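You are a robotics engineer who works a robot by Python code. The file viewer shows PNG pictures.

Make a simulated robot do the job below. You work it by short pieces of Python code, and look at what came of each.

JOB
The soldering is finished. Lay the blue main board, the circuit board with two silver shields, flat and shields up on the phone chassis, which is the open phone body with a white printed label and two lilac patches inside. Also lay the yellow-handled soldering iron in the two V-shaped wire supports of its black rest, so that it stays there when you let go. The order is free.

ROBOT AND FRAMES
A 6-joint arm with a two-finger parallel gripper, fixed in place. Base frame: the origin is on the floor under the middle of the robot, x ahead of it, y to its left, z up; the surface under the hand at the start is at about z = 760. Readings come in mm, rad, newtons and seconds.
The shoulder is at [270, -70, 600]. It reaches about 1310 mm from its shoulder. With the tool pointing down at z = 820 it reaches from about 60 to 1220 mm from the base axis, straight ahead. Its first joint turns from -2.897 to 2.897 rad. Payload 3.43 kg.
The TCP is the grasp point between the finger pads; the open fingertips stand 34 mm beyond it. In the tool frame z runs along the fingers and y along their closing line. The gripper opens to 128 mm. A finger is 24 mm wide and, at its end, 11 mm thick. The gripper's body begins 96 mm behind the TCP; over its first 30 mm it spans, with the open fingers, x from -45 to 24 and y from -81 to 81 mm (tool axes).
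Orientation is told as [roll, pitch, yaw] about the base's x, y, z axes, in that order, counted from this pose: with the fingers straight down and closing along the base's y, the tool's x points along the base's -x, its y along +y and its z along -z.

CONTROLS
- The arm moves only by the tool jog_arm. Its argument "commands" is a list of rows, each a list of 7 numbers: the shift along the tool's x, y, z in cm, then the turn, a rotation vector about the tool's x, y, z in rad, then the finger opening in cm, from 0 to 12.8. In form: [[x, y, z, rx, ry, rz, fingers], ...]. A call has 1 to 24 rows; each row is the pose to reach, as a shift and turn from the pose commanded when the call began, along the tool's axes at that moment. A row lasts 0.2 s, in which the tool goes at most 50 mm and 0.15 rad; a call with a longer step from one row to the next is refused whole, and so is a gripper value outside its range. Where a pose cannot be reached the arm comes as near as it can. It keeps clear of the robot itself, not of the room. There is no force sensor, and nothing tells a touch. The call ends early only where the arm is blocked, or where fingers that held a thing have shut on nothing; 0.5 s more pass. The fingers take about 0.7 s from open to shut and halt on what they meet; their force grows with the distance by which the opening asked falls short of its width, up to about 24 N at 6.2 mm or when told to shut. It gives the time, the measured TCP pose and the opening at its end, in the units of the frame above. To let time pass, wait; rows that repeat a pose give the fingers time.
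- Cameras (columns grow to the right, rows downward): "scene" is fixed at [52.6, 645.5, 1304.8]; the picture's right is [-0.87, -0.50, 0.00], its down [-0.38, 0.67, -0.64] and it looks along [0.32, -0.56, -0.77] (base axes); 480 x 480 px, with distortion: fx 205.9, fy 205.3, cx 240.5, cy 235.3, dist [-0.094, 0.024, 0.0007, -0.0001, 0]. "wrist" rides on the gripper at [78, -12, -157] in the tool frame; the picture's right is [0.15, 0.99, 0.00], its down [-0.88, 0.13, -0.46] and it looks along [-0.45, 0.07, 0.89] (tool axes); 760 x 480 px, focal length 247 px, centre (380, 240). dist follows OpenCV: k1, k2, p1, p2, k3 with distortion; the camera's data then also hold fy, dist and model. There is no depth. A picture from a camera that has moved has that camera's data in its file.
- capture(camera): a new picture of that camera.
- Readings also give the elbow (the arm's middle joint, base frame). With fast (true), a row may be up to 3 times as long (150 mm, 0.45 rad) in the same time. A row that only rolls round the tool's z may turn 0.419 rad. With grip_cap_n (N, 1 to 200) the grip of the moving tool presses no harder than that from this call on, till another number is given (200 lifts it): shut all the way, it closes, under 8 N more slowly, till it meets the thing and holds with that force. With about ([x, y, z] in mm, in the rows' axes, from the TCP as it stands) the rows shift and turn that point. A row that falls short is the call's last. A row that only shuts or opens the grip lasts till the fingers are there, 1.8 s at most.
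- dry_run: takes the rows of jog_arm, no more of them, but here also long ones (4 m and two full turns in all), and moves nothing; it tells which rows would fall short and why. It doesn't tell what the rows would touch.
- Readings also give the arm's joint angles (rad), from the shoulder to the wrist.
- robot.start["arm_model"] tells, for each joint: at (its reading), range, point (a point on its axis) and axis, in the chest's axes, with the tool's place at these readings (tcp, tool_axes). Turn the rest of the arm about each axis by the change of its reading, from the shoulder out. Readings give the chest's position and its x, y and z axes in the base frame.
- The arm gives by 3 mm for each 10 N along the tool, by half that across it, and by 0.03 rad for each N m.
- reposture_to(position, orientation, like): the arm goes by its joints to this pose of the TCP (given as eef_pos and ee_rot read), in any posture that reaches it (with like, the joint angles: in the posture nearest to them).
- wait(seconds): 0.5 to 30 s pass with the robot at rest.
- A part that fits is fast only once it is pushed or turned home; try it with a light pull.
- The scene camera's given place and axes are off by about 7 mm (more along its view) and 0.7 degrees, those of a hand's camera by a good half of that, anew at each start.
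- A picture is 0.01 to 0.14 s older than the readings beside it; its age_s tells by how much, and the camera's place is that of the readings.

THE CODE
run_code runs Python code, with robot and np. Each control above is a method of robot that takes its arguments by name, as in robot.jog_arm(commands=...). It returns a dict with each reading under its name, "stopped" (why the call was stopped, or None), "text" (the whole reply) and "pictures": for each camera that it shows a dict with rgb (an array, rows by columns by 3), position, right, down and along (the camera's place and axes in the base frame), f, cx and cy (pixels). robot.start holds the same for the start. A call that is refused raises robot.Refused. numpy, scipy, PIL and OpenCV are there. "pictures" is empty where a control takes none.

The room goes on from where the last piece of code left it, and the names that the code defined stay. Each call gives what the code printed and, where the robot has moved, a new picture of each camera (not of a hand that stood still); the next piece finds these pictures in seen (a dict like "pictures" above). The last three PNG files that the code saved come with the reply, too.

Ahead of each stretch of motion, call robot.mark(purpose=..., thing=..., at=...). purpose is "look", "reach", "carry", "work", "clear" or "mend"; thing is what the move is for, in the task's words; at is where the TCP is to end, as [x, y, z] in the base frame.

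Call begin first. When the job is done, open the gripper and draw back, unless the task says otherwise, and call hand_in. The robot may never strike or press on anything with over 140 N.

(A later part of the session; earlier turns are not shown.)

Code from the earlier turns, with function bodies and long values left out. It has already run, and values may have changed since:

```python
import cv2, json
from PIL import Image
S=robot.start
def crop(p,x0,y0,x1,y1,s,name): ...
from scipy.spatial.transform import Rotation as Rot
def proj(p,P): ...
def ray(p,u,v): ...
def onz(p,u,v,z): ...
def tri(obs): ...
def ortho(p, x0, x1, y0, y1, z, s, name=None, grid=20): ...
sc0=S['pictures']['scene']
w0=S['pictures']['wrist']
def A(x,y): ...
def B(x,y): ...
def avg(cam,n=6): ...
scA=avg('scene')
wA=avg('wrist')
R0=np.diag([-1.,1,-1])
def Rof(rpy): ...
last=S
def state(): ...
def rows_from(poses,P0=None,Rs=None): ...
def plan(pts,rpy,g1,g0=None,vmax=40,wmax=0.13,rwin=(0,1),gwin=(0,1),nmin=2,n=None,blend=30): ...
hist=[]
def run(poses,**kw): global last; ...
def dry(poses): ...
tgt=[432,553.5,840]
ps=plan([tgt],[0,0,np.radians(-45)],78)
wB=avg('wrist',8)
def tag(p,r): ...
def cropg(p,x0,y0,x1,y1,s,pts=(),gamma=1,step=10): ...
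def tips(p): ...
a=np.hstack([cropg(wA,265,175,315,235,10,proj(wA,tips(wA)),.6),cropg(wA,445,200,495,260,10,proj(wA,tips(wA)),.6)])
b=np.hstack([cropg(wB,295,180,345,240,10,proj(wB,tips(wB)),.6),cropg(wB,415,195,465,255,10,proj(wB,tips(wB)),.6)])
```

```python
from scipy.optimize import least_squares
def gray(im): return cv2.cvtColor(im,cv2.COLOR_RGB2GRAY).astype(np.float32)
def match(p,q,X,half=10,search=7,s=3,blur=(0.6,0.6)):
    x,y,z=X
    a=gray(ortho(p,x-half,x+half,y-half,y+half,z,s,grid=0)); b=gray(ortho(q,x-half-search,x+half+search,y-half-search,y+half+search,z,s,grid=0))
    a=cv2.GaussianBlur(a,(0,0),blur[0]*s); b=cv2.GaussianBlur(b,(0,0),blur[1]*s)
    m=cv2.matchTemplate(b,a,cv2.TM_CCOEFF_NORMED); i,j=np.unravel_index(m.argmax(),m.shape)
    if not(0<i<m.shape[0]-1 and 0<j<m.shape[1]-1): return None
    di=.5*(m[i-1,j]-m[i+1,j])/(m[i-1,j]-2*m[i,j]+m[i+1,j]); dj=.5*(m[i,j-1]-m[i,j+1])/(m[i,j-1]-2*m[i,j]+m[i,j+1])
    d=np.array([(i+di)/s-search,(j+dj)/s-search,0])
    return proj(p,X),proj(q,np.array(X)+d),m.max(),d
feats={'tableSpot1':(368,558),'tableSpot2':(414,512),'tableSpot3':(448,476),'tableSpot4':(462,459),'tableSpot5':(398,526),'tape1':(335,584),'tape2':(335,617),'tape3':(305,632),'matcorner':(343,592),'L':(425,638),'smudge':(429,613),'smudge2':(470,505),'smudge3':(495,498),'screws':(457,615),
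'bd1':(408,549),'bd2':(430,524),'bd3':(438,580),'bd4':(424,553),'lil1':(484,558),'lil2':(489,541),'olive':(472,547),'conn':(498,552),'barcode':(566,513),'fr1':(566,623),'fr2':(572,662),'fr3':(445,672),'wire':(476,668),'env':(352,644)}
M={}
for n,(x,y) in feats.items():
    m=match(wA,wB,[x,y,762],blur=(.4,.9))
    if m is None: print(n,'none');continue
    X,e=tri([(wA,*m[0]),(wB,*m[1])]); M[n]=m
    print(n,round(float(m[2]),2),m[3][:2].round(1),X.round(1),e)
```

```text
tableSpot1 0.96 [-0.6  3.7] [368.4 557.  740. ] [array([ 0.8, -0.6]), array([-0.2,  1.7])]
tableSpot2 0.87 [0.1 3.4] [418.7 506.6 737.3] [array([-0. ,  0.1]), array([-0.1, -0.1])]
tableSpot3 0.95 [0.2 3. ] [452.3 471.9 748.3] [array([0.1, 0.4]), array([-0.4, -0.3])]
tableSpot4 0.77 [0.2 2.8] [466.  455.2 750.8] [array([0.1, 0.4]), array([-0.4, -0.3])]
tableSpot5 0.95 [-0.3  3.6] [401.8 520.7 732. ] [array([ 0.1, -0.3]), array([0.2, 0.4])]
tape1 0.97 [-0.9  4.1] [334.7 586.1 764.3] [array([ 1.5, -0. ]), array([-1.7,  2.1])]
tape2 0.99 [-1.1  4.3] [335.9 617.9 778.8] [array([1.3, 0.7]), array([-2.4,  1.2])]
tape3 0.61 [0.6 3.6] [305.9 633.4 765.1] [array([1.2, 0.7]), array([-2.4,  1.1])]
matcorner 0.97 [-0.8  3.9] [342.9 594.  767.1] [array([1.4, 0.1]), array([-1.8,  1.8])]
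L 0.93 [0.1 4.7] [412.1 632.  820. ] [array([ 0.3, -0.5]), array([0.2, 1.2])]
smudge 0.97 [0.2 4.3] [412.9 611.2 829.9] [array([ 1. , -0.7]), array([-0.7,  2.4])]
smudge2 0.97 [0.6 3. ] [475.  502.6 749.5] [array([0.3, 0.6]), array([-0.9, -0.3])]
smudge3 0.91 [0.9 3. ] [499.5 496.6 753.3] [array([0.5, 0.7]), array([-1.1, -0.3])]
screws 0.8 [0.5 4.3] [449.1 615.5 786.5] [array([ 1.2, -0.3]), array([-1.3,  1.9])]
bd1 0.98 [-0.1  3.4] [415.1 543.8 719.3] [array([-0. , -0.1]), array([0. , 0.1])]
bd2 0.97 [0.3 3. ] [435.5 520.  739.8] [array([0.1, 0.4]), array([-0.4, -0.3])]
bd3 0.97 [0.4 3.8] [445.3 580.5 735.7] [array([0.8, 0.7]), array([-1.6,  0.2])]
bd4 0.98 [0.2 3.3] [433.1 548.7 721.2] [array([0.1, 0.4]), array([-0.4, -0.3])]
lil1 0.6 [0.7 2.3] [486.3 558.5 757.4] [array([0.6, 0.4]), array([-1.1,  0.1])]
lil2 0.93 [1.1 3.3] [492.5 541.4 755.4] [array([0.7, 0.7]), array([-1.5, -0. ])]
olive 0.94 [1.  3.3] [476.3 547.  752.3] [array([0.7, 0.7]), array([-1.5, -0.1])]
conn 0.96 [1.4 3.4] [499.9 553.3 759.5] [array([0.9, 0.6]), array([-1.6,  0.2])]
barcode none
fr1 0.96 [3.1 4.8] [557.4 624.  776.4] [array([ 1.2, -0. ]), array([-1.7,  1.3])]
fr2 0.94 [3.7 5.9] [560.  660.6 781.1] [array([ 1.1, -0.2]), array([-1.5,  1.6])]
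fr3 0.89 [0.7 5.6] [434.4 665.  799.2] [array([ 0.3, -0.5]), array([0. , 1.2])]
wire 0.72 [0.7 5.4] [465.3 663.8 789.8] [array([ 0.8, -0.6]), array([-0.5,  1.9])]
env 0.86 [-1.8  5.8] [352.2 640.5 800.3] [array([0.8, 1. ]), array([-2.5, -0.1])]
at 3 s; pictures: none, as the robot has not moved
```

```python
print(w0['position'],wA['position'],wB['position'],hist[-1]['pictures'].keys(), seen['wrist']['position'])
c=robot.capture(camera='wrist'); print(c['text'])
MS={}
for n,(x,y) in feats.items():
    m=match(wA,scA,[x,y,762],half=13,search=10,blur=(1.6,.6))
    if m is not None and m[2]>.8: MS[n]=m; print(n,round(float(m[2]),2),m[3][:2].round(1))
Cn=np.array([78,-12,-157.]); 
Mn=np.array([[.1468,.9892,.0005],[-.8803,.1309,-.456],[-.4512,.0665,.89]]).T
U,_,Vt=np.linalg.svd(Mn); Mn=U@Vt
def wcam(p,mt,dp=np.zeros(6)):
    R=Rot.from_rotvec(dp[3:]).as_matrix()@p['R']; T=p['tcp']+dp[:3]
    Q=R@Rot.from_rotvec(mt[3:]).as_matrix()@Mn
    q=dict(p); q.update(position=T+R@(Cn+mt[:3]),right=Q[:,0],down=Q[:,1],along=Q[:,2],cx=379.5,cy=239.5); return q
def scam(p,ms):
    Q=Rot.from_rotvec(ms[3:]).as_matrix()
    q=dict(p); q.update(position=sc0['position']+ms[:3],right=Q@sc0['right'],down=Q@sc0['down'],along=Q@sc0['along']); return q
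flat=['tableSpot1','tableSpot2','tableSpot3','tableSpot5','tape1','tape2','matcorner','L','smudge','smudge2','smudge3']
names=[n for n in M if M[n][2]>.85]
ft=[(wA,-1,12,298,189),(wA,1,12,461.5,212.5),(wA,-1,-12,298.5,217),(wA,1,-12,453.7,238.5),(wB,-1,12,329.7,193.7),(wB,1,12,432,208),(wB,-1,-12,328.3,221),(wB,1,-12,425.7,233.5)]
def res(x):
    mt,ms,dA,dB,zt,gap=x[:6],x[6:12],x[12:18],x[18:24],x[24],x[25]; X=x[26:].reshape(-1,3)
    a,b,s=wcam(wA,mt,dA),wcam(wB,mt,dB),scam(scA,ms)
    r=[mt[:3]/2.5,mt[3:]/.005,ms[:3]/5,ms[3:]/.008,dA[:3]/.8,dA[3:]/.002,dB[:3]/.8,dB[3:]/.002]
    for n,P in zip(names,X):
        r+=[(proj(a,P)-M[n][0])/.2,(proj(b,P)-M[n][1])/.2]
        if n in MS: r.append((proj(s,P)-MS[n][1])/.3)
        if n in flat: r.append([(P[2]-zt+(1 if n[:2]=='ta' else 0))/.7])
    for p,sg,xx,u,v in ft:
        r.append((proj(wcam(p,mt),p['tcp']+p['R']@[xx,sg*(p['g']/2+gap),34])-[u,v])/.5)
    return np.concatenate(r)
x0=np.r_[np.zeros(24),762,2,np.array([[*feats[n],762] for n in names]).ravel()]
sol=least_squares(res,x0,x_scale='jac'); x=sol.x; sd=np.sqrt(np.diag(np.linalg.inv(sol.jac.T@sol.jac)))
np.set_printoptions(suppress=True,precision=4,linewidth=150)
print(sol.cost,len(sol.fun)-len(x)); print(x[:24].reshape(4,6),x[24:26],sd[:26])
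for n,P in zip(names,x[26:].reshape(-1,3)): print(n,P.round(1))
```

```text
[ 343.1  595.9 1150.2] [ 343.1  595.9 1150.2] [368.5 599.7 999.9] dict_keys([]) [368.5 599.7 999.9]
taken
tableSpot2 0.89 [3.7 2.4]
tableSpot3 0.86 [2.9 3.3]
tape2 0.99 [3.1 2.4]
tape3 1.0 [3.7 2.3]
matcorner 0.97 [3.6 2.9]
L 0.96 [3.1 1.6]
smudge 0.98 [3.4 1.5]
smudge2 0.97 [3.2 2.2]
smudge3 0.89 [3.  1.8]
bd1 0.98 [4.5 2.2]
bd2 0.96 [4.9 2.4]
bd3 0.98 [4.6 1.9]
bd4 0.99 [4.4 1.9]
lil1 0.81 [4.2 1.3]
lil2 0.93 [3.9 2.5]
olive 0.89 [5.2 2.1]
conn 0.96 [3.2 1.8]
barcode 0.97 [2.6 1.4]
fr1 0.95 [2.4 0.9]
fr2 0.92 [3.  0.5]
fr3 0.96 [4.4 1.2]
wire 0.94 [3.3 1.2]
11.530941096548684 83
[[-3.3369  1.1005  0.9873 -0.0002 -0.0045  0.0007]
 [ 0.1065 -4.1391  0.0049  0.0039 -0.0034  0.003 ]
 [ 0.5615  0.7765  0.1482  0.0007 -0.0007  0.0009]
 [-0.5643 -0.6705 -0.1484 -0.0003  0.0006 -0.001 ]] [766.1369   2.0782] [0.8064 0.7868 1.2893 0.0033 0.0033 0.0024 3.0204 2.9655 3.2474 0.0047 0.0047 0.0034 0.6533 0.6533 0.7417 0.0019 0.0019 0.0015 0.6565 0.6554 0.7616
 0.0019 0.0019 0.0015 2.6549 0.3876]
tableSpot1 [372.  559.8 765.1]
tableSpot2 [417.6 514.4 765.2]
tableSpot3 [451.1 478.8 765.3]
tableSpot5 [401.6 528.3 765.1]
tape1 [339.4 585.6 765.1]
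tape2 [339.3 618.  765.1]
matcorner [347.4 593.3 765.9]
L [428.2 638.7 766.1]
smudge [432.1 614.1 766.2]
smudge2 [472.6 507.5 766.3]
smudge3 [497.3 500.7 766.2]
bd1 [411.  551.3 768.4]
bd2 [432.4 527.  769.3]
bd3 [440.2 581.6 769.3]
bd4 [426.6 555.2 768.7]
lil2 [490.4 543.5 768.7]
olive [473.  549.7 770.7]
conn [499.5 554.1 768.1]
fr1 [566.4 623.9 768.7]
fr2 [571.6 662.  769.9]
fr3 [447.5 671.9 768.1]
env [356.  643.4 776.5]
at 3 s; pictures: none, as the robot has not moved
```

```python
mt,ms=x[:6].copy(),x[6:12].copy()
def orthoR(p,c,yaw,hx,hy,z,s,polys=(),step=10,gamma=1):
    # rows along a=(cos,sin) (= -tool x), cols along b = tool y
    a=np.array([np.cos(yaw),np.sin(yaw),0]); b=np.array([-np.sin(yaw),np.cos(yaw),0])
    Bv,Av=np.meshgrid(np.arange(-hy,hy,1/s),np.arange(-hx,hx,1/s))
    P=np.array([c[0],c[1],z])+Av[...,None]*a+Bv[...,None]*b
    uv=proj(p,P).astype(np.float32)
    src=((p['rgb']/255.)**gamma*255).astype(np.uint8)
    im=cv2.remap(src,uv[...,0],uv[...,1],cv2.INTER_CUBIC)
    f=lambda aa,bb:(int(round((bb+hy)*s)),int(round((aa+hx)*s)))
    for aa in range(-(hx//step)*step,hx,step):
        cv2.putText(im,str(aa),(0,f(aa,0)[1]+4),0,.4,(255,255,0),1)
        for bb in range(-(hy//step)*step,hy,step): cv2.circle(im,f(aa,bb),1,(255,0,0),-1)
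    for bb in range(-(hy//step)*step,hy,step): cv2.putText(im,str(bb),(f(0,bb)[0]-8,10),0,.4,(255,255,0),1)
    for pl in polys: cv2.polylines(im,[np.array([f(*q) for q in pl])],True,(0,255,0),1)
    return im
def fp(g): return [[(-12,s*g/2),(12,s*g/2),(12,s*(g/2+13)),(-12,s*(g/2+13))] for s in(-1,1)]
b=wcam(wB,mt)
Image.fromarray(orthoR(b,(432,558.5),np.radians(-45),45,60,768.5,8,fp(74))).save('a.png')
```

```text
at 3 s; pictures: a.png
```

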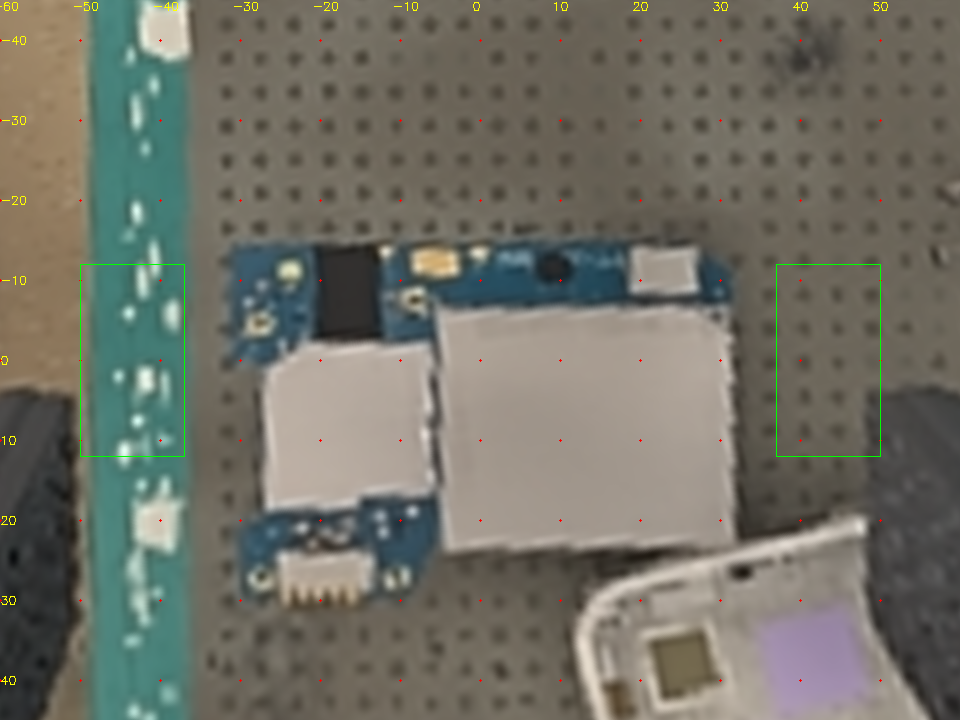

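```python
tgt=[433.4,557.4,801]
robot.mark(purpose='reach',thing='blue main board',at=tgt)
r=run(plan([tgt],[0,0,np.radians(-44.7)],73,n=4))
wC=tag(avg('wrist',8),last); scC=avg('scene',2)
print(wC['R'].T@(wC['position']-wC['tcp']))
Image.fromarray(orthoR(wcam(wC,mt),(432,558.5),np.radians(-45),45,60,768.5,8,fp(74))).save('a.png')
Image.fromarray(cropg(wC,305,165,465,265,6,gamma=.7)).save('b.png')
Image.fromarray(cropg(scC,115,255,170,305,16,gamma=.7)).save('c.png')
```

```text
4 rows; stopped: None
clock: 4.3
eef_pos: [432.9, 557.6, 800.4]
ee_rot: [0.001, -0.004, -0.781]
gripper_width: 73.1
joint angles: [-1.326, 0.216, 0.0, 1.641, -0.009, 1.285, 2.112]
elbow: [309.4, 93.6, 1150.0]
joints allow a turn about the tool's z of: [0.873, -5.061]
chest position: [273.6, 0.3, 598.6]
chest axes: [[1.0, 0.0, -0.0046], [0.0, 1.0, -0.001], [0.0046, 0.001, 1.0]]
wrist std 3.735014438696438
scene std 0.40516710069444445
[  78.6109  -10.3828 -158.2262]
at 4 s; pictures: scene, wrist, a.png, b.png, c.png
```

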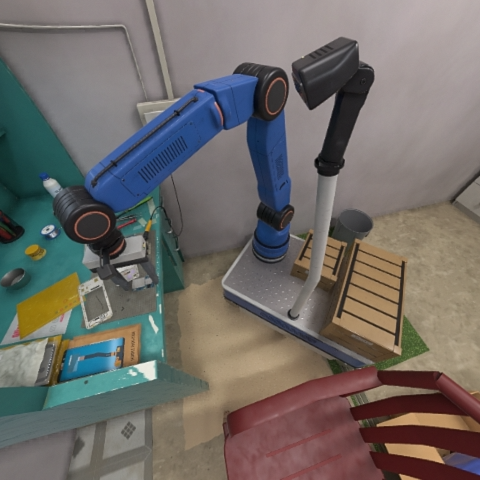

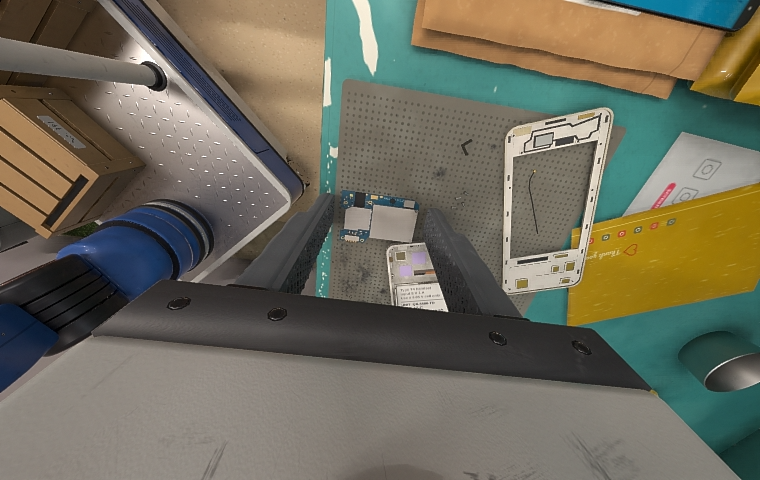

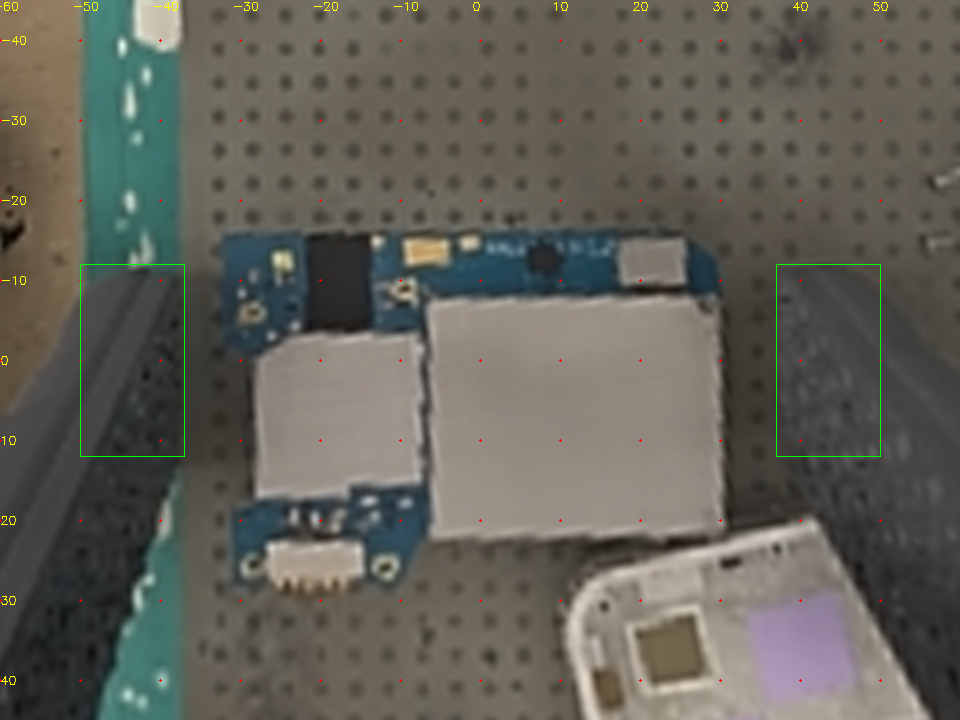

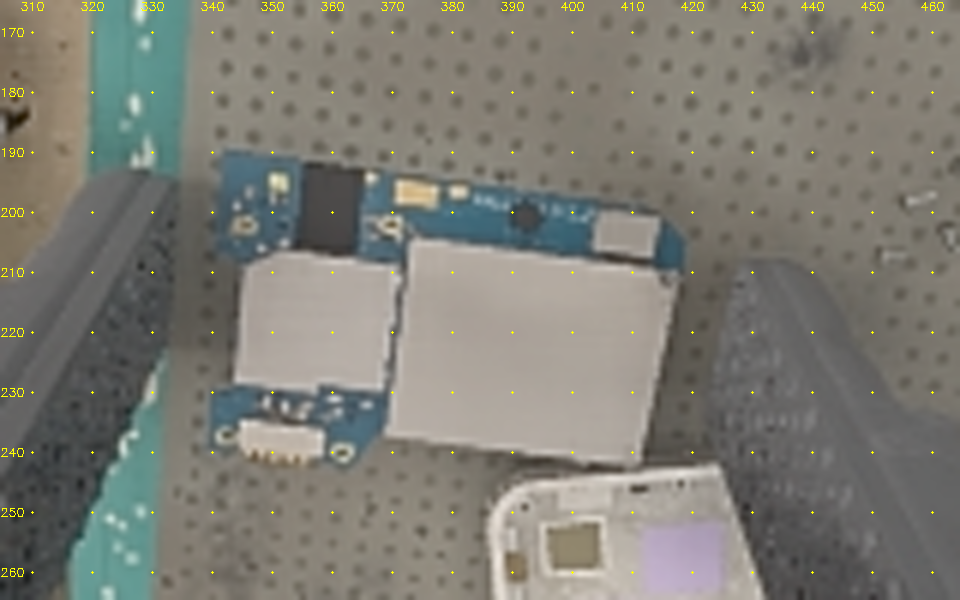

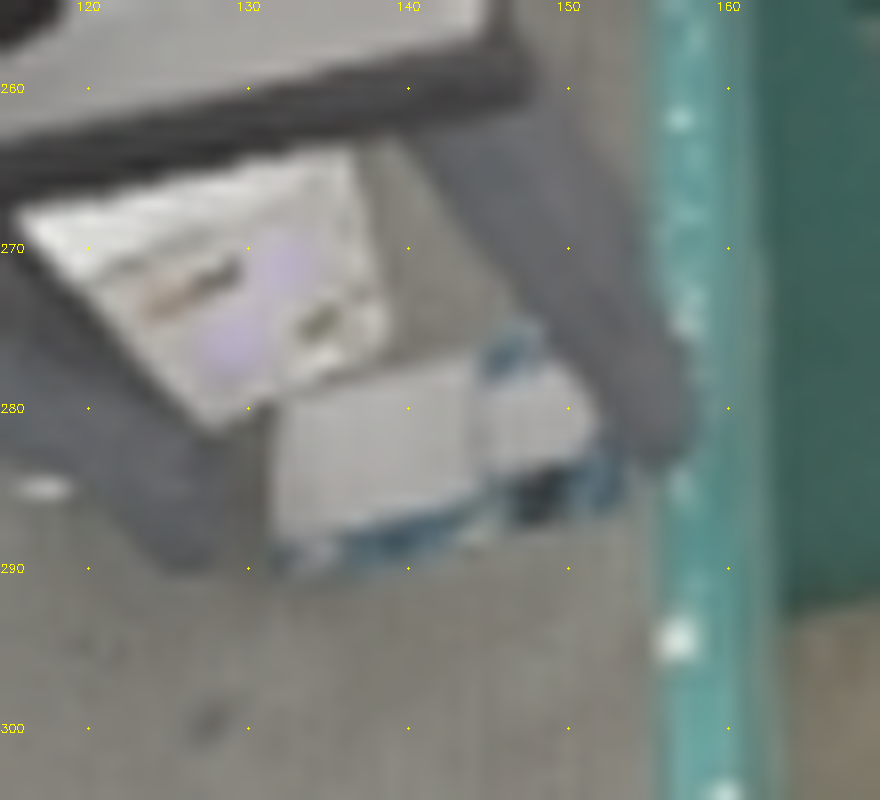

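```python
Xs=dict(zip(names,x[26:].reshape(-1,3)))
MC={}
for n in names:
    if n in('tableSpot2','tableSpot3','tableSpot5','conn'): continue
    b=wcam(wB,mt); P=onz(b,*M[n][1],Xs[n][2])
    m=match(b,wcam(wC,mt),P,half=8,search=3.5,blur=(.4,.5))
    if m is not None and m[2]>.85: MC[n]=m; print(n,round(float(m[2]),2),m[3][:2].round(1))
def res2(x):
    mt,ms,dA,dB,dC,zt,gap=x[:6],x[6:12],x[12:18],x[18:24],x[24:30],x[30],x[31]; X=x[32:].reshape(-1,3)
    a,b,c,s=wcam(wA,mt,dA),wcam(wB,mt,dB),wcam(wC,mt,dC),scam(scA,ms)
    r=[mt[:3]/2.5,mt[3:]/.005,ms[:3]/5,ms[3:]/.008]
    for d in(dA,dB,dC): r+=[d[:3]/.7,d[3:]/.002]
    for n,P in zip(names,X):
        r+=[(proj(a,P)-M[n][0])/.15,(proj(b,P)-M[n][1])/.15]
        if n in MC: r.append((proj(c,P)-MC[n][1])/.15)
        if n in MS: r.append((proj(s,P)-MS[n][1])/.25)
        if n in flat: r.append([(P[2]-zt+(1 if n[:2]=='ta' else 0))/.7])
    for p,sg,xx,u,v in ft:
        r.append((proj(wcam(p,mt),p['tcp']+p['R']@[xx,sg*(p['g']/2+gap),34])-[u,v])/.5)
    return np.concatenate(r)
sol2=least_squares(res2,np.r_[x[:24],np.zeros(6),x[24:]],x_scale='jac'); x2=sol2.x; sd=np.sqrt(np.diag(np.linalg.inv(sol2.jac.T@sol2.jac)))
print(sol2.cost,len(sol2.fun)-len(x2)); print(x2[:30].reshape(5,6),x2[30:32],sd[30:32])
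for n,P in zip(names,x2[32:].reshape(-1,3)): print(n,P.round(1))
s=scam(scC,x2[6:12])
T=[wC['tcp']+x2[24:27]+wC['R']@np.array([xx,sg*(wC['g']/2+t),34]) for sg in(-1,1) for t in (2,11) for xx in (-12,12)]
Image.fromarray(cropg(scC,115,255,170,305,16,proj(s,T),gamma=.7)).save('c.png')
```

```text
tableSpot1 0.99 [-1.5 -0. ]
tape1 0.99 [-1.  -0.6]
tape2 1.0 [-1.1 -0.5]
matcorner 0.98 [-1.1 -0.1]
L 0.98 [-1.8 -0.4]
smudge 0.98 [-1.8 -0.3]
smudge2 0.97 [-2.   0.3]
smudge3 0.87 [-2.1  0.4]
bd1 0.97 [-1.6  0.1]
bd2 0.96 [-1.9  0.3]
bd3 0.96 [-2.  -0.2]
bd4 0.96 [-1.8 -0. ]
lil2 0.96 [-2.1 -0. ]
olive 0.87 [-2.1  0.2]
fr1 0.98 [-2.3 -0.1]
fr2 0.95 [-2.3 -0.4]
fr3 0.96 [-1.9 -0.5]
env 0.98 [-1.4 -0.6]
25.297068938364475 119
[[-3.754   1.1808  1.1367  0.     -0.0029  0.0009]
 [-1.5494 -5.1064  0.097   0.006  -0.004   0.0033]
 [ 0.4493  0.8325  0.1735  0.001  -0.0005  0.0015]
 [-0.8895 -0.5582 -0.6367  0.0003 -0.0001 -0.0003]
 [ 0.4706 -0.1743  0.4612 -0.0008  0.001  -0.0014]] [764.5024   1.9996] [1.9369 0.3809]
tableSpot1 [371.7 559.8 763.5]
tableSpot2 [417.6 514.3 763.5]
tableSpot3 [451.2 478.6 763.7]
tableSpot5 [401.5 528.2 763.4]
tape1 [339.1 585.4 763.5]
tape2 [338.9 618.2 763.5]
matcorner [347.1 593.4 764. ]
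L [428.1 639.1 764.5]
smudge [432.1 614.3 764.5]
smudge2 [472.6 507.4 764.8]
smudge3 [497.5 500.5 764.5]
bd1 [411.  551.2 766.5]
bd2 [432.5 526.8 767.3]
bd3 [440.3 581.6 767.3]
bd4 [426.6 555.1 767.2]
lil2 [490.4 543.4 767.2]
olive [473.5 549.5 768.1]
conn [499.6 554.1 766.7]
fr1 [566.  624.1 768.1]
fr2 [571.3 662.3 769.2]
fr3 [447.3 672.2 767.3]
env [355.7 643.6 775.7]
at 4 s; pictures: c.png
```

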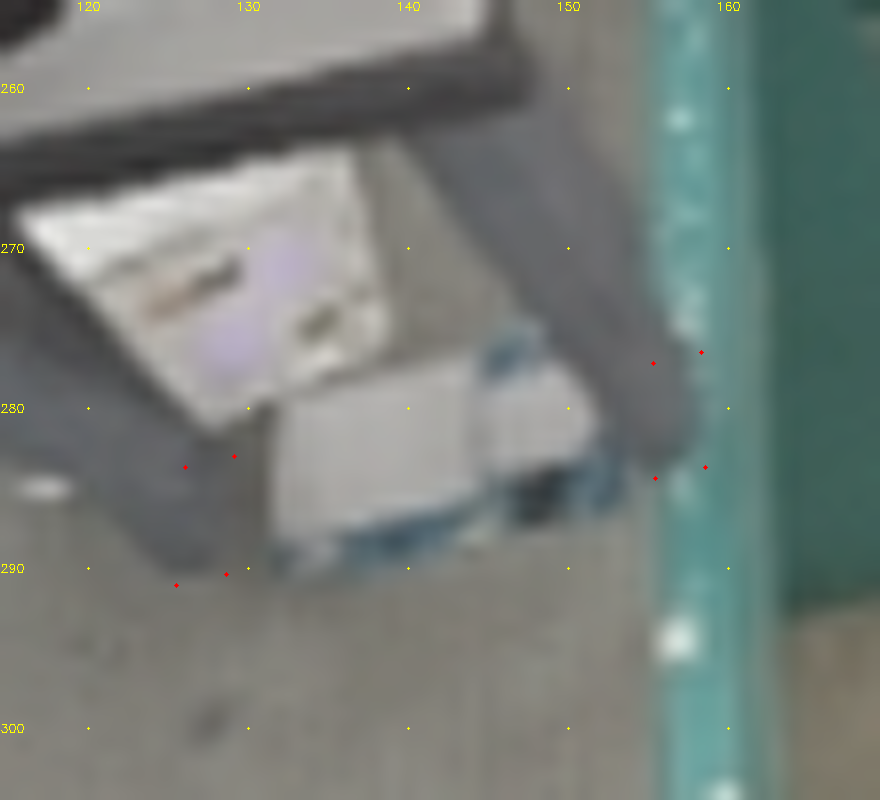

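```python
def rel(rows,**kw):
    global last
    r=robot.jog_arm(commands=rows,**kw); last=r; hist.append(r); print('stopped:',r['stopped']); print(r['text']); return r
robot.mark(purpose='reach',thing='blue main board',at=[434,556.5,796])
rel([[-0.1,0,0.3,0,0,0,7.3],[-0.15,0,0.45,0,0,0,7.3]])
wD=tag(avg('wrist',8),last)
mt,ms=x2[:6].copy(),x2[6:12].copy(); Xs=dict(zip(names,x2[32:].reshape(-1,3)))
def relpose(pref,dref,pn,use,half=8,search=3.5):
    c=wcam(pref,mt,dref); ob=[]
    for n in use:
        m=match(c,wcam(pn,mt),Xs[n],half=half,search=search,blur=(.4,.4))
        if m is not None and m[2]>.9: ob.append((Xs[n],m[1]))
    f=lambda d:np.concatenate([(proj(wcam(pn,mt,d),P)-uv)/.1 for P,uv in ob]+[d[:3]/2,d[3:]/.005])
    so=least_squares(f,np.zeros(6),x_scale='jac',loss='soft_l1'); print(len(ob),'cost',so.cost,'tcp',(pn['tcp']+so.x[:3]).round(2),'ref',(pref['tcp']+dref[:3]).round(2),so.x[3:])
    return so.x
static=[n for n in MC if not n.startswith('bd')]
dD=relpose(wC,x2[24:30],wD,static)
Image.fromarray(cropg(wD,305,165,465,265,6,gamma=.7)).save('b.png')
```

```text
stopped: None
clock: 4.9
eef_pos: [433.2, 557.5, 797.5]
ee_rot: [0.001, -0.004, -0.783]
gripper_width: 73.1
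joint angles: [-1.325, 0.216, 0.0, 1.649, -0.009, 1.278, 2.11]
elbow: [309.3, 89.0, 1150.4]
joints allow a turn about the tool's z of: [0.873, -5.061]
chest position: [273.6, 0.3, 598.6]
chest axes: [[1.0, 0.0, -0.0046], [0.0, 1.0, -0.001], [0.0046, 0.001, 1.0]]
wrist std 3.2705593260228443
13 cost 12.121575334350904 tcp [434.23 556.12 796.83] ref [433.37 557.43 800.86] [-0.0009  0.0011  0.0002]
at 5 s; pictures: scene, wrist, b.png
```

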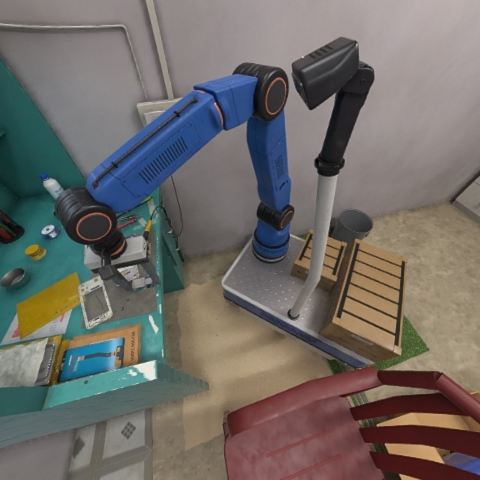

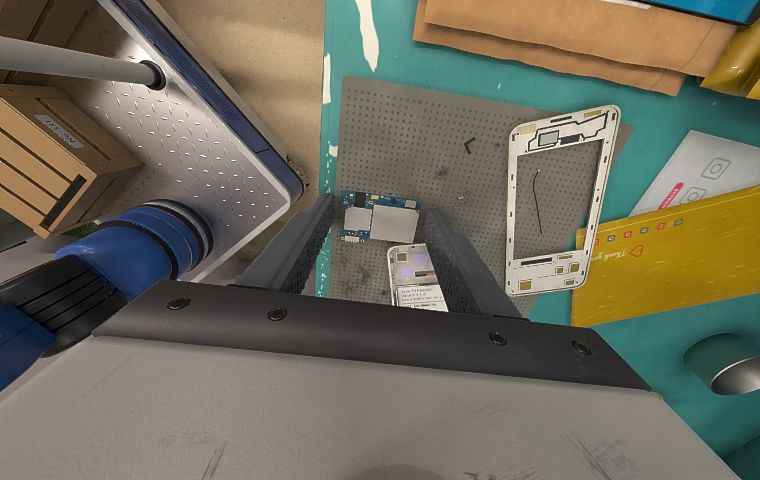

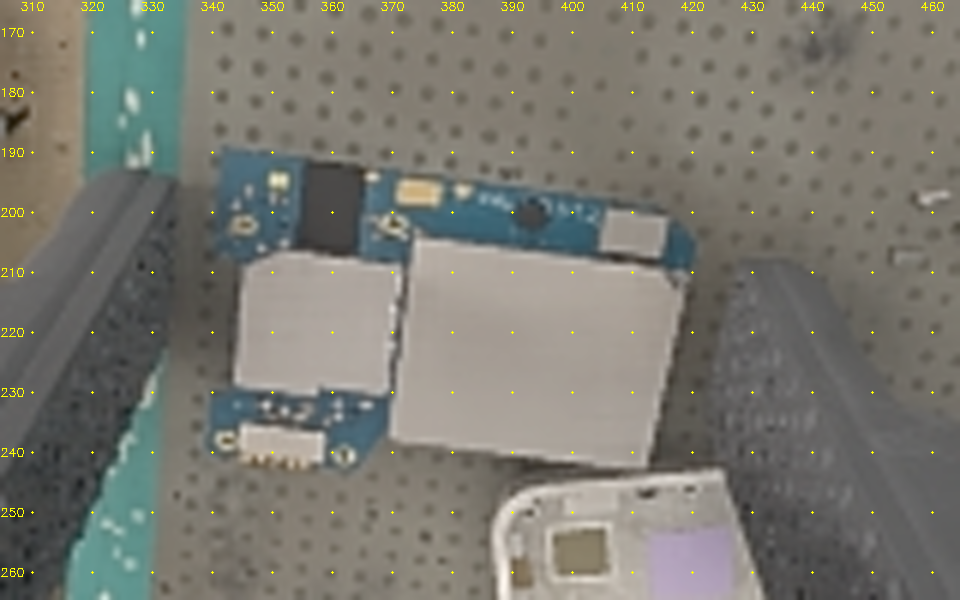

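```python
robot.mark(purpose='reach',thing='blue main board',at=[434,556.5,795.5])
rel([[0,0,0.15,0,0,0,7.3],[0,0,0.15,0,0,0,0]],grip_cap_n=14)
wE=tag(avg('wrist',8),last)
dE=relpose(wC,x2[24:30],wE,static)
Image.fromarray(cropg(wE,305,165,465,265,6,gamma=.7)).save('b.png')
Image.fromarray(orthoR(wcam(wA,mt,x2[12:18]),(540,538),np.radians(-120.6),50,90,768,5.5,fp(70))).save('a.png')
Image.fromarray(orthoR(wcam(wB,mt,x2[18:24]),(540,538),np.radians(-120.6),50,90,768,5.5,fp(70))).save('c.png')
```

```text
stopped: None
clock: 5.9
eef_pos: [434.6, 557.3, 795.6]
ee_rot: [-0.004, -0.005, -0.783]
gripper_width: 61.3
joint angles: [-1.323, 0.218, 0.0, 1.649, -0.009, 1.278, 2.108]
elbow: [310.0, 93.9, 1149.5]
joints allow a turn about the tool's z of: [0.873, -5.061]
chest position: [273.6, 0.3, 598.6]
chest axes: [[1.0, 0.0, -0.0046], [0.0, 1.0, -0.001], [0.0046, 0.001, 1.0]]
wrist std 2.915514330698418
13 cost 22.262185387123424 tcp [434.64 556.15 795.26] ref [433.37 557.43 800.86] [0.0047 0.0002 0.001 ]
at 6 s; pictures: scene, wrist, b.png, a.png, c.png
```

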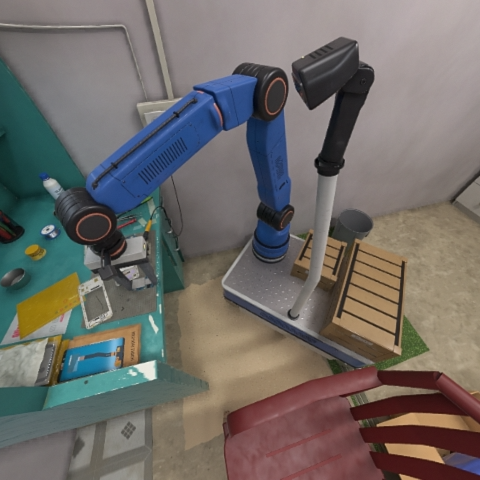

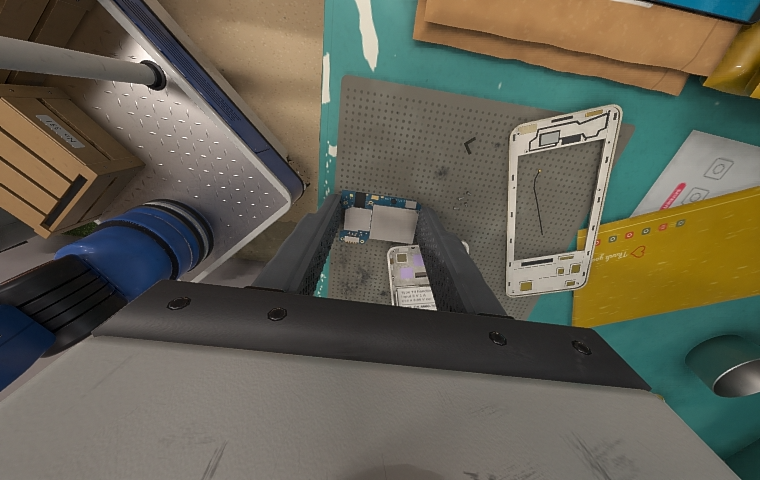

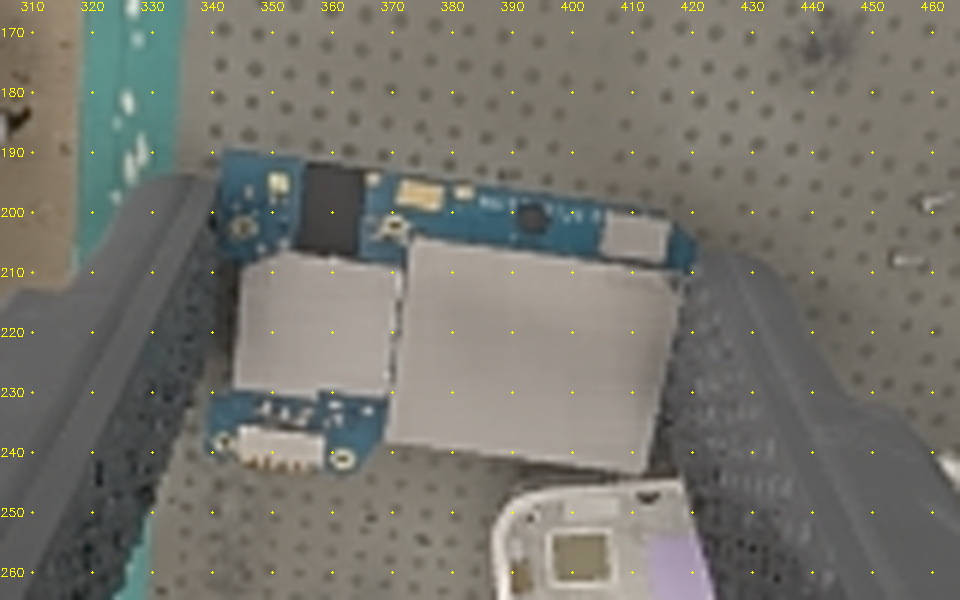

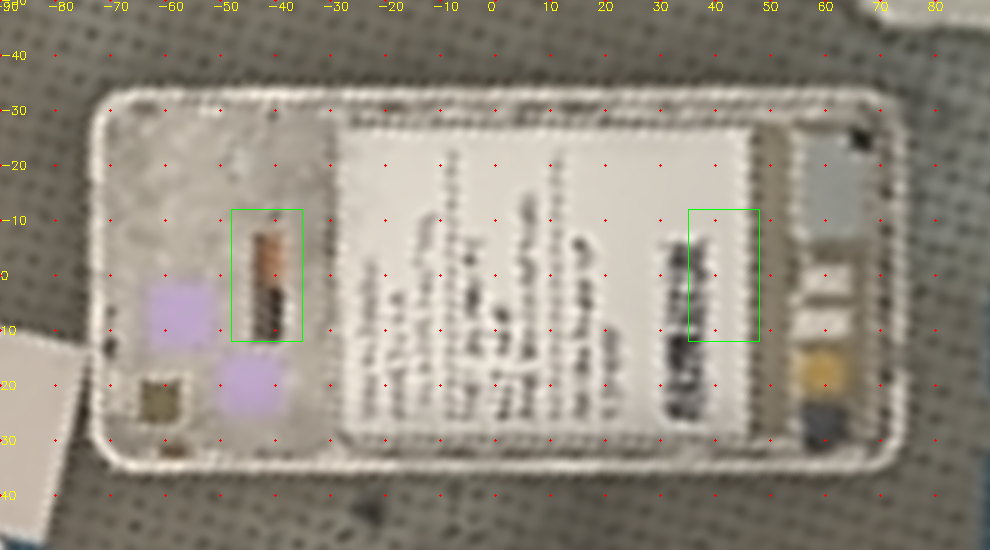

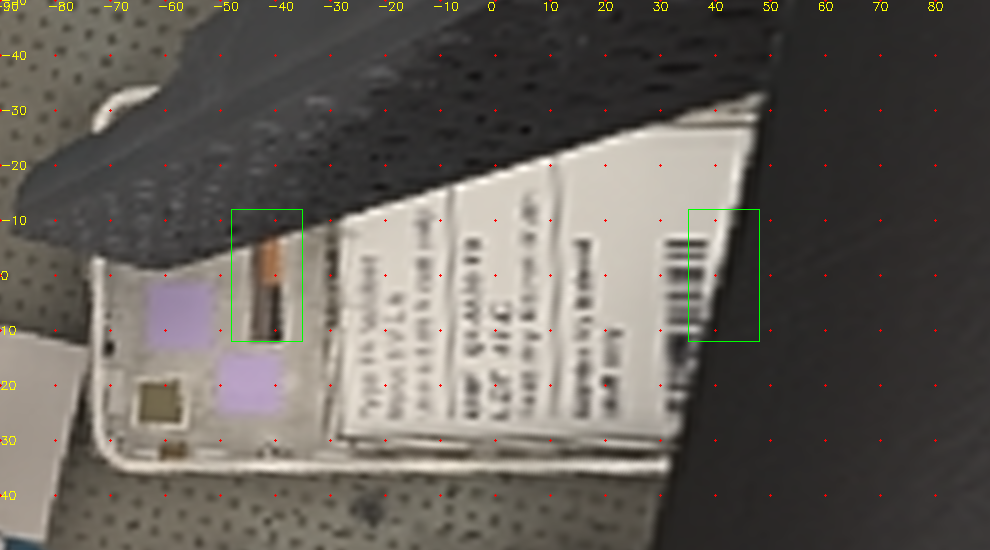

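```python
tgt=[550,536.5,816]
robot.mark(purpose='carry',thing='blue main board',at=tgt)
ps=plan([[433.5,558,838],[550,536.5,838],tgt],[0,0,np.radians(-120.6)],0,g0=0,vmax=25,wmax=0.14,rwin=(0.08,0.97),blend=28)
r=run(ps)
wF=tag(avg('wrist',8),last); scF=avg('scene',2)
Image.fromarray(cropg(wF,290,150,480,280,5,gamma=.8)).save('b.png')
Image.fromarray(orthoR(wcam(wF,mt),(540,538),np.radians(-120.6),60,90,765,5.5)).save('c.png')
```

```text
16 rows; stopped: None
clock: 8.7
eef_pos: [534.7, 537.8, 837.4]
ee_rot: [-0.006, 0.009, -1.852]
gripper_width: 61.0
joint angles: [-1.164, 0.225, 0.0, 1.553, 0.002, 1.353, 3.016]
elbow: [338.4, 86.0, 1148.5]
out of reach, approached as far as the arm can: row 12 (row 12: joint 6 at its end (1 is at the shoulder); short by 5.0 mm and 0.07 rad)
joints allow a turn about the tool's z of: [0.0, -5.934]
chest position: [273.6, 0.3, 598.6]
chest axes: [[1.0, 0.0001, -0.0047], [-0.0001, 1.0, -0.0009], [0.0047, 0.0009, 1.0]]
wrist std 3.7100338468159744
scene std 0.4052734375
at 9 s; pictures: scene, wrist, b.png, c.png
```

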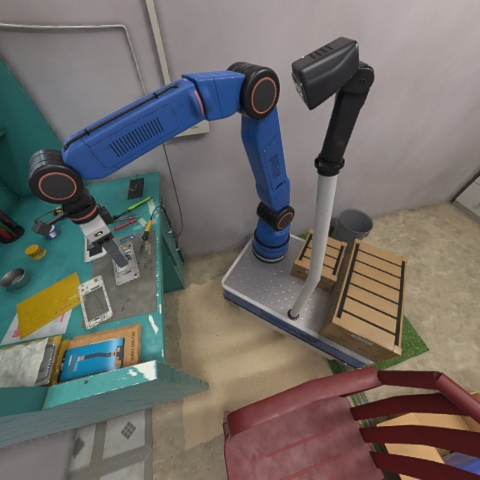

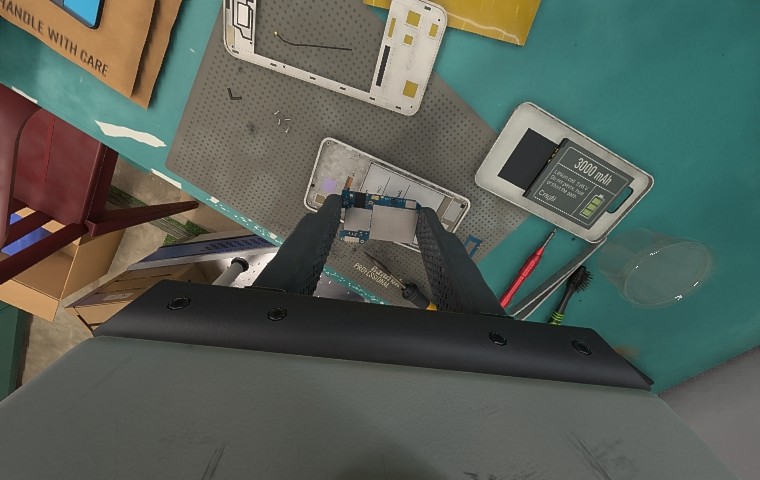

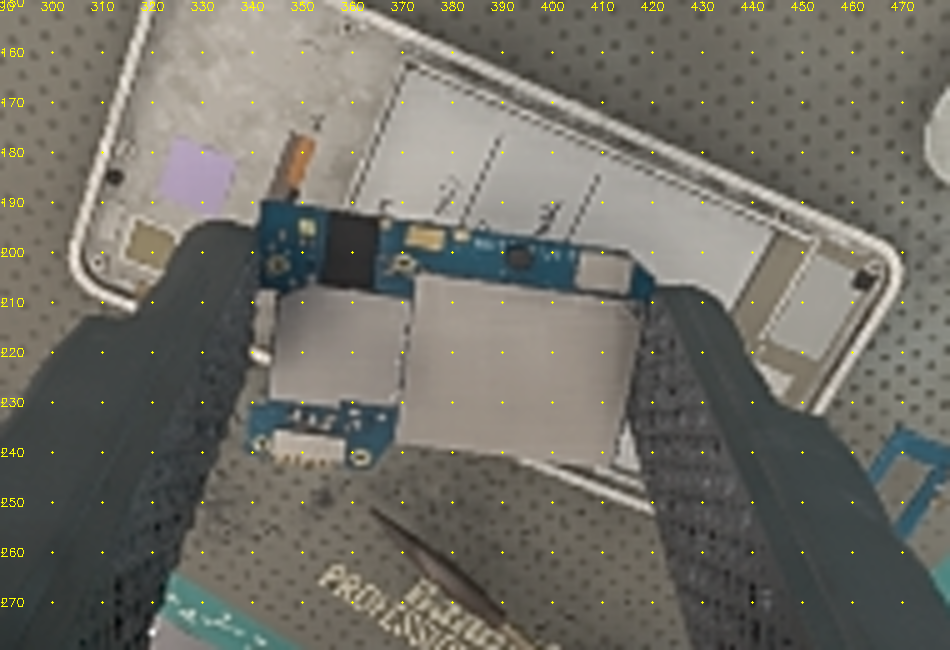

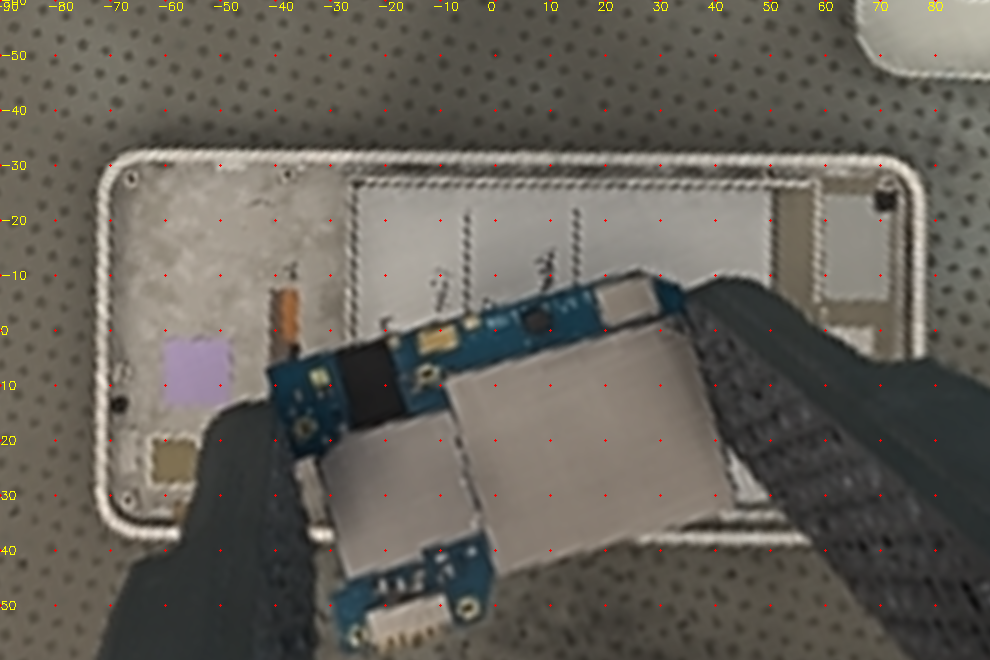

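```python
f=wcam(wF,mt)
outl=[(342,189.5),(415,199.5),(421,205),(417.5,215),(412.5,243),(369,239),(363,243.5),(339,240),(339.5,230),(340.5,207)]
Bd=np.array([wF['R'].T@(onz(f,u,v,wF['tcp'][2]-32)-wF['tcp']) for u,v in outl]); print(Bd.round(1))
yw=np.radians(-120.6); av=np.array([np.cos(yw),np.sin(yw),0]); bv=np.array([-np.sin(yw),np.cos(yw),0])
yawP=-1.85
O=(Rof([0,0,yawP])@Bd.T).T; oa,ob=O@av,O@bv
print(oa.min(),oa.max(),ob.min(),ob.max())
ca,cb=2.0-(oa.min()+oa.max())/2,13-(ob.min()+ob.max())/2
tgt=np.array([540,538,0])+ca*av+cb*bv; tgt[2]=799; print(tgt)
poly=[list(zip(oa+ca,ob+cb))]
Image.fromarray(np.vstack([orthoR(f,(540,538),yw,45,90,764.5,5.5,poly),orthoR(wcam(wB,mt,x2[18:24]),(540,538),yw,45,90,765,5.5,poly)])).save('c.png')
ps=plan([[tgt[0],tgt[1],820],tgt],[0,0,yawP],0,g0=0,vmax=12,blend=15); dry(ps)
```

```text
[[ 17.  -32.   32.3]
 [ 17.5  25.7  32. ]
 [ 13.8  31.3  31.9]
 [  5.1  30.4  31.9]
 [-20.7  31.7  31.6]
 [-22.4  -5.8  31.8]
 [-27.5 -10.3  31.8]
 [-27.2 -31.   31.9]
 [-17.7 -31.3  32. ]
 [  2.6 -32.   32.2]]
-23.4291923829465 34.156848786755404 -35.21491101667515 35.85030810912588
[552.6285 534.4396 799.    ]
every row is in reach
at 9 s; pictures: scene, wrist, c.png
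```

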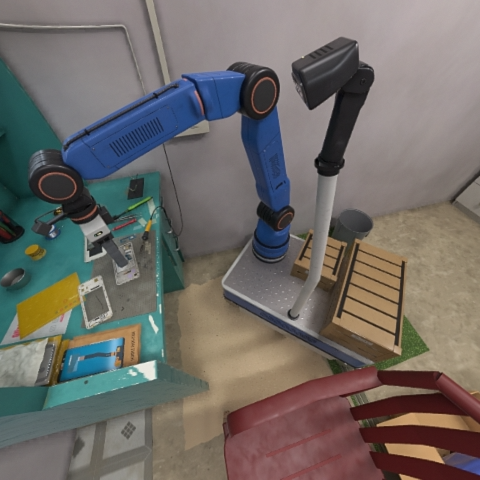

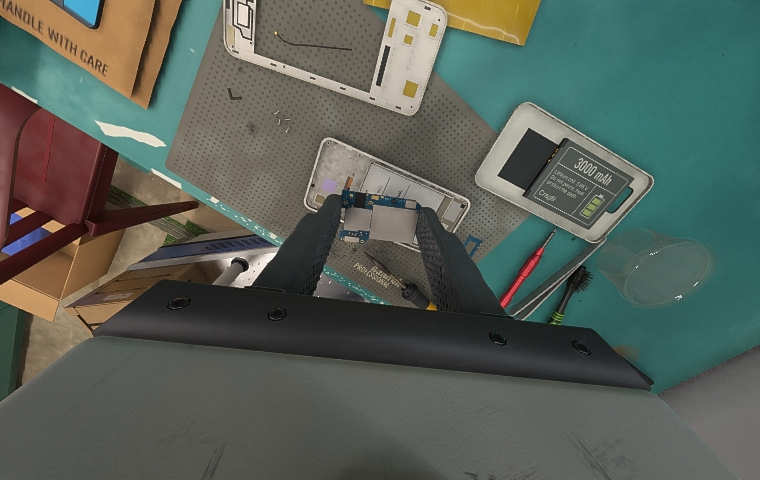

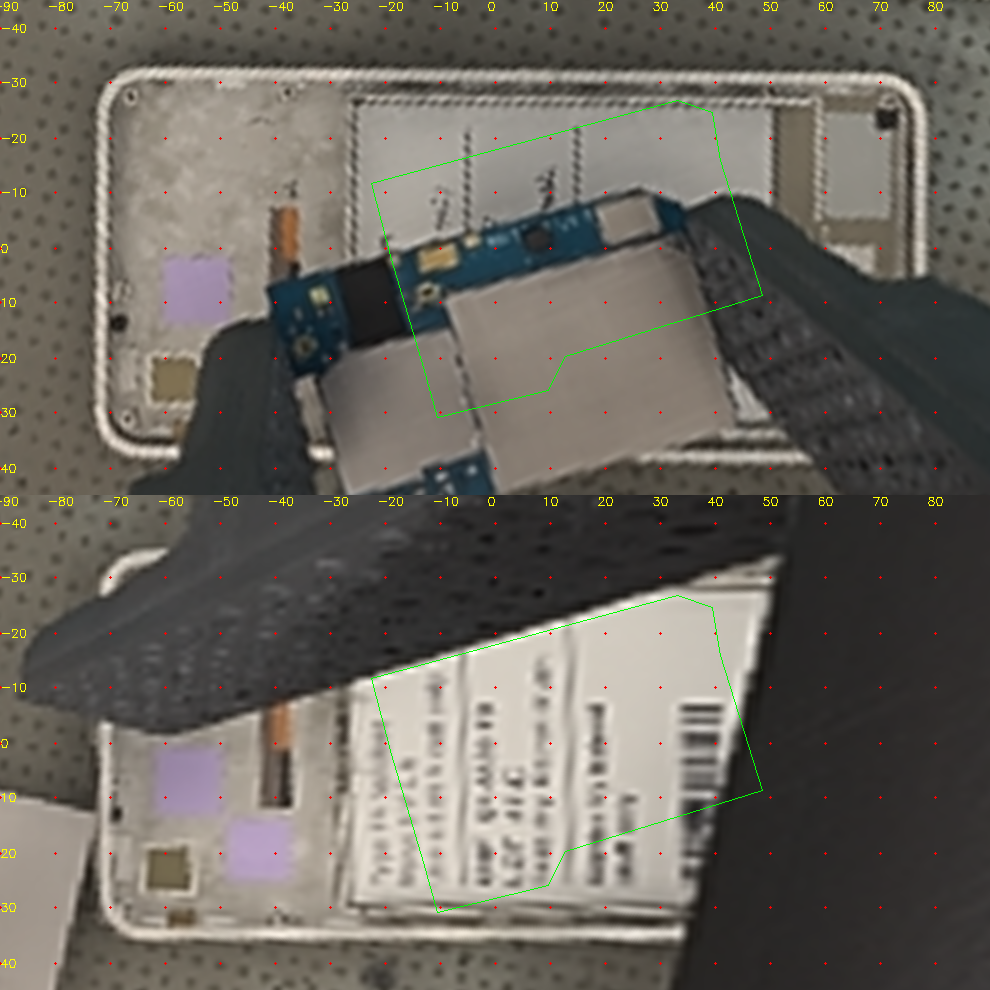

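```python
tgt=tgt-0.5*av; tgt[2]=801
robot.mark(purpose='carry',thing='blue main board',at=[float(v) for v in tgt])
run(plan([[tgt[0],tgt[1],820],tgt],[0,0,yawP+0.005],0,g0=0,vmax=12,blend=15))
wG=tag(avg('wrist',8),last); scG=avg('scene',2)
Image.fromarray(cropg(wG,270,150,480,290,5,gamma=.8)).save('b.png')
Image.fromarray(orthoR(wcam(wG,mt),(540,538),yw,60,90,765,5.5)).save('c.png')
```

```text
6 rows; stopped: None
clock: 10.2
eef_pos: [552.0, 533.2, 800.6]
ee_rot: [0.001, -0.001, -1.853]
gripper_width: 61.0
joint angles: [-1.141, 0.244, 0.0, 1.602, -0.005, 1.292, 2.991]
elbow: [346.9, 95.9, 1146.1]
joints allow a turn about the tool's z of: [0.0, -5.934]
chest position: [273.6, 0.3, 598.6]
chest axes: [[1.0, 0.0, -0.0047], [0.0, 1.0, -0.001], [0.0047, 0.001, 1.0]]
wrist std 5.0843990091073055
scene std 0.4059100115740741
at 10 s; pictures: scene, wrist, b.png, c.png
```

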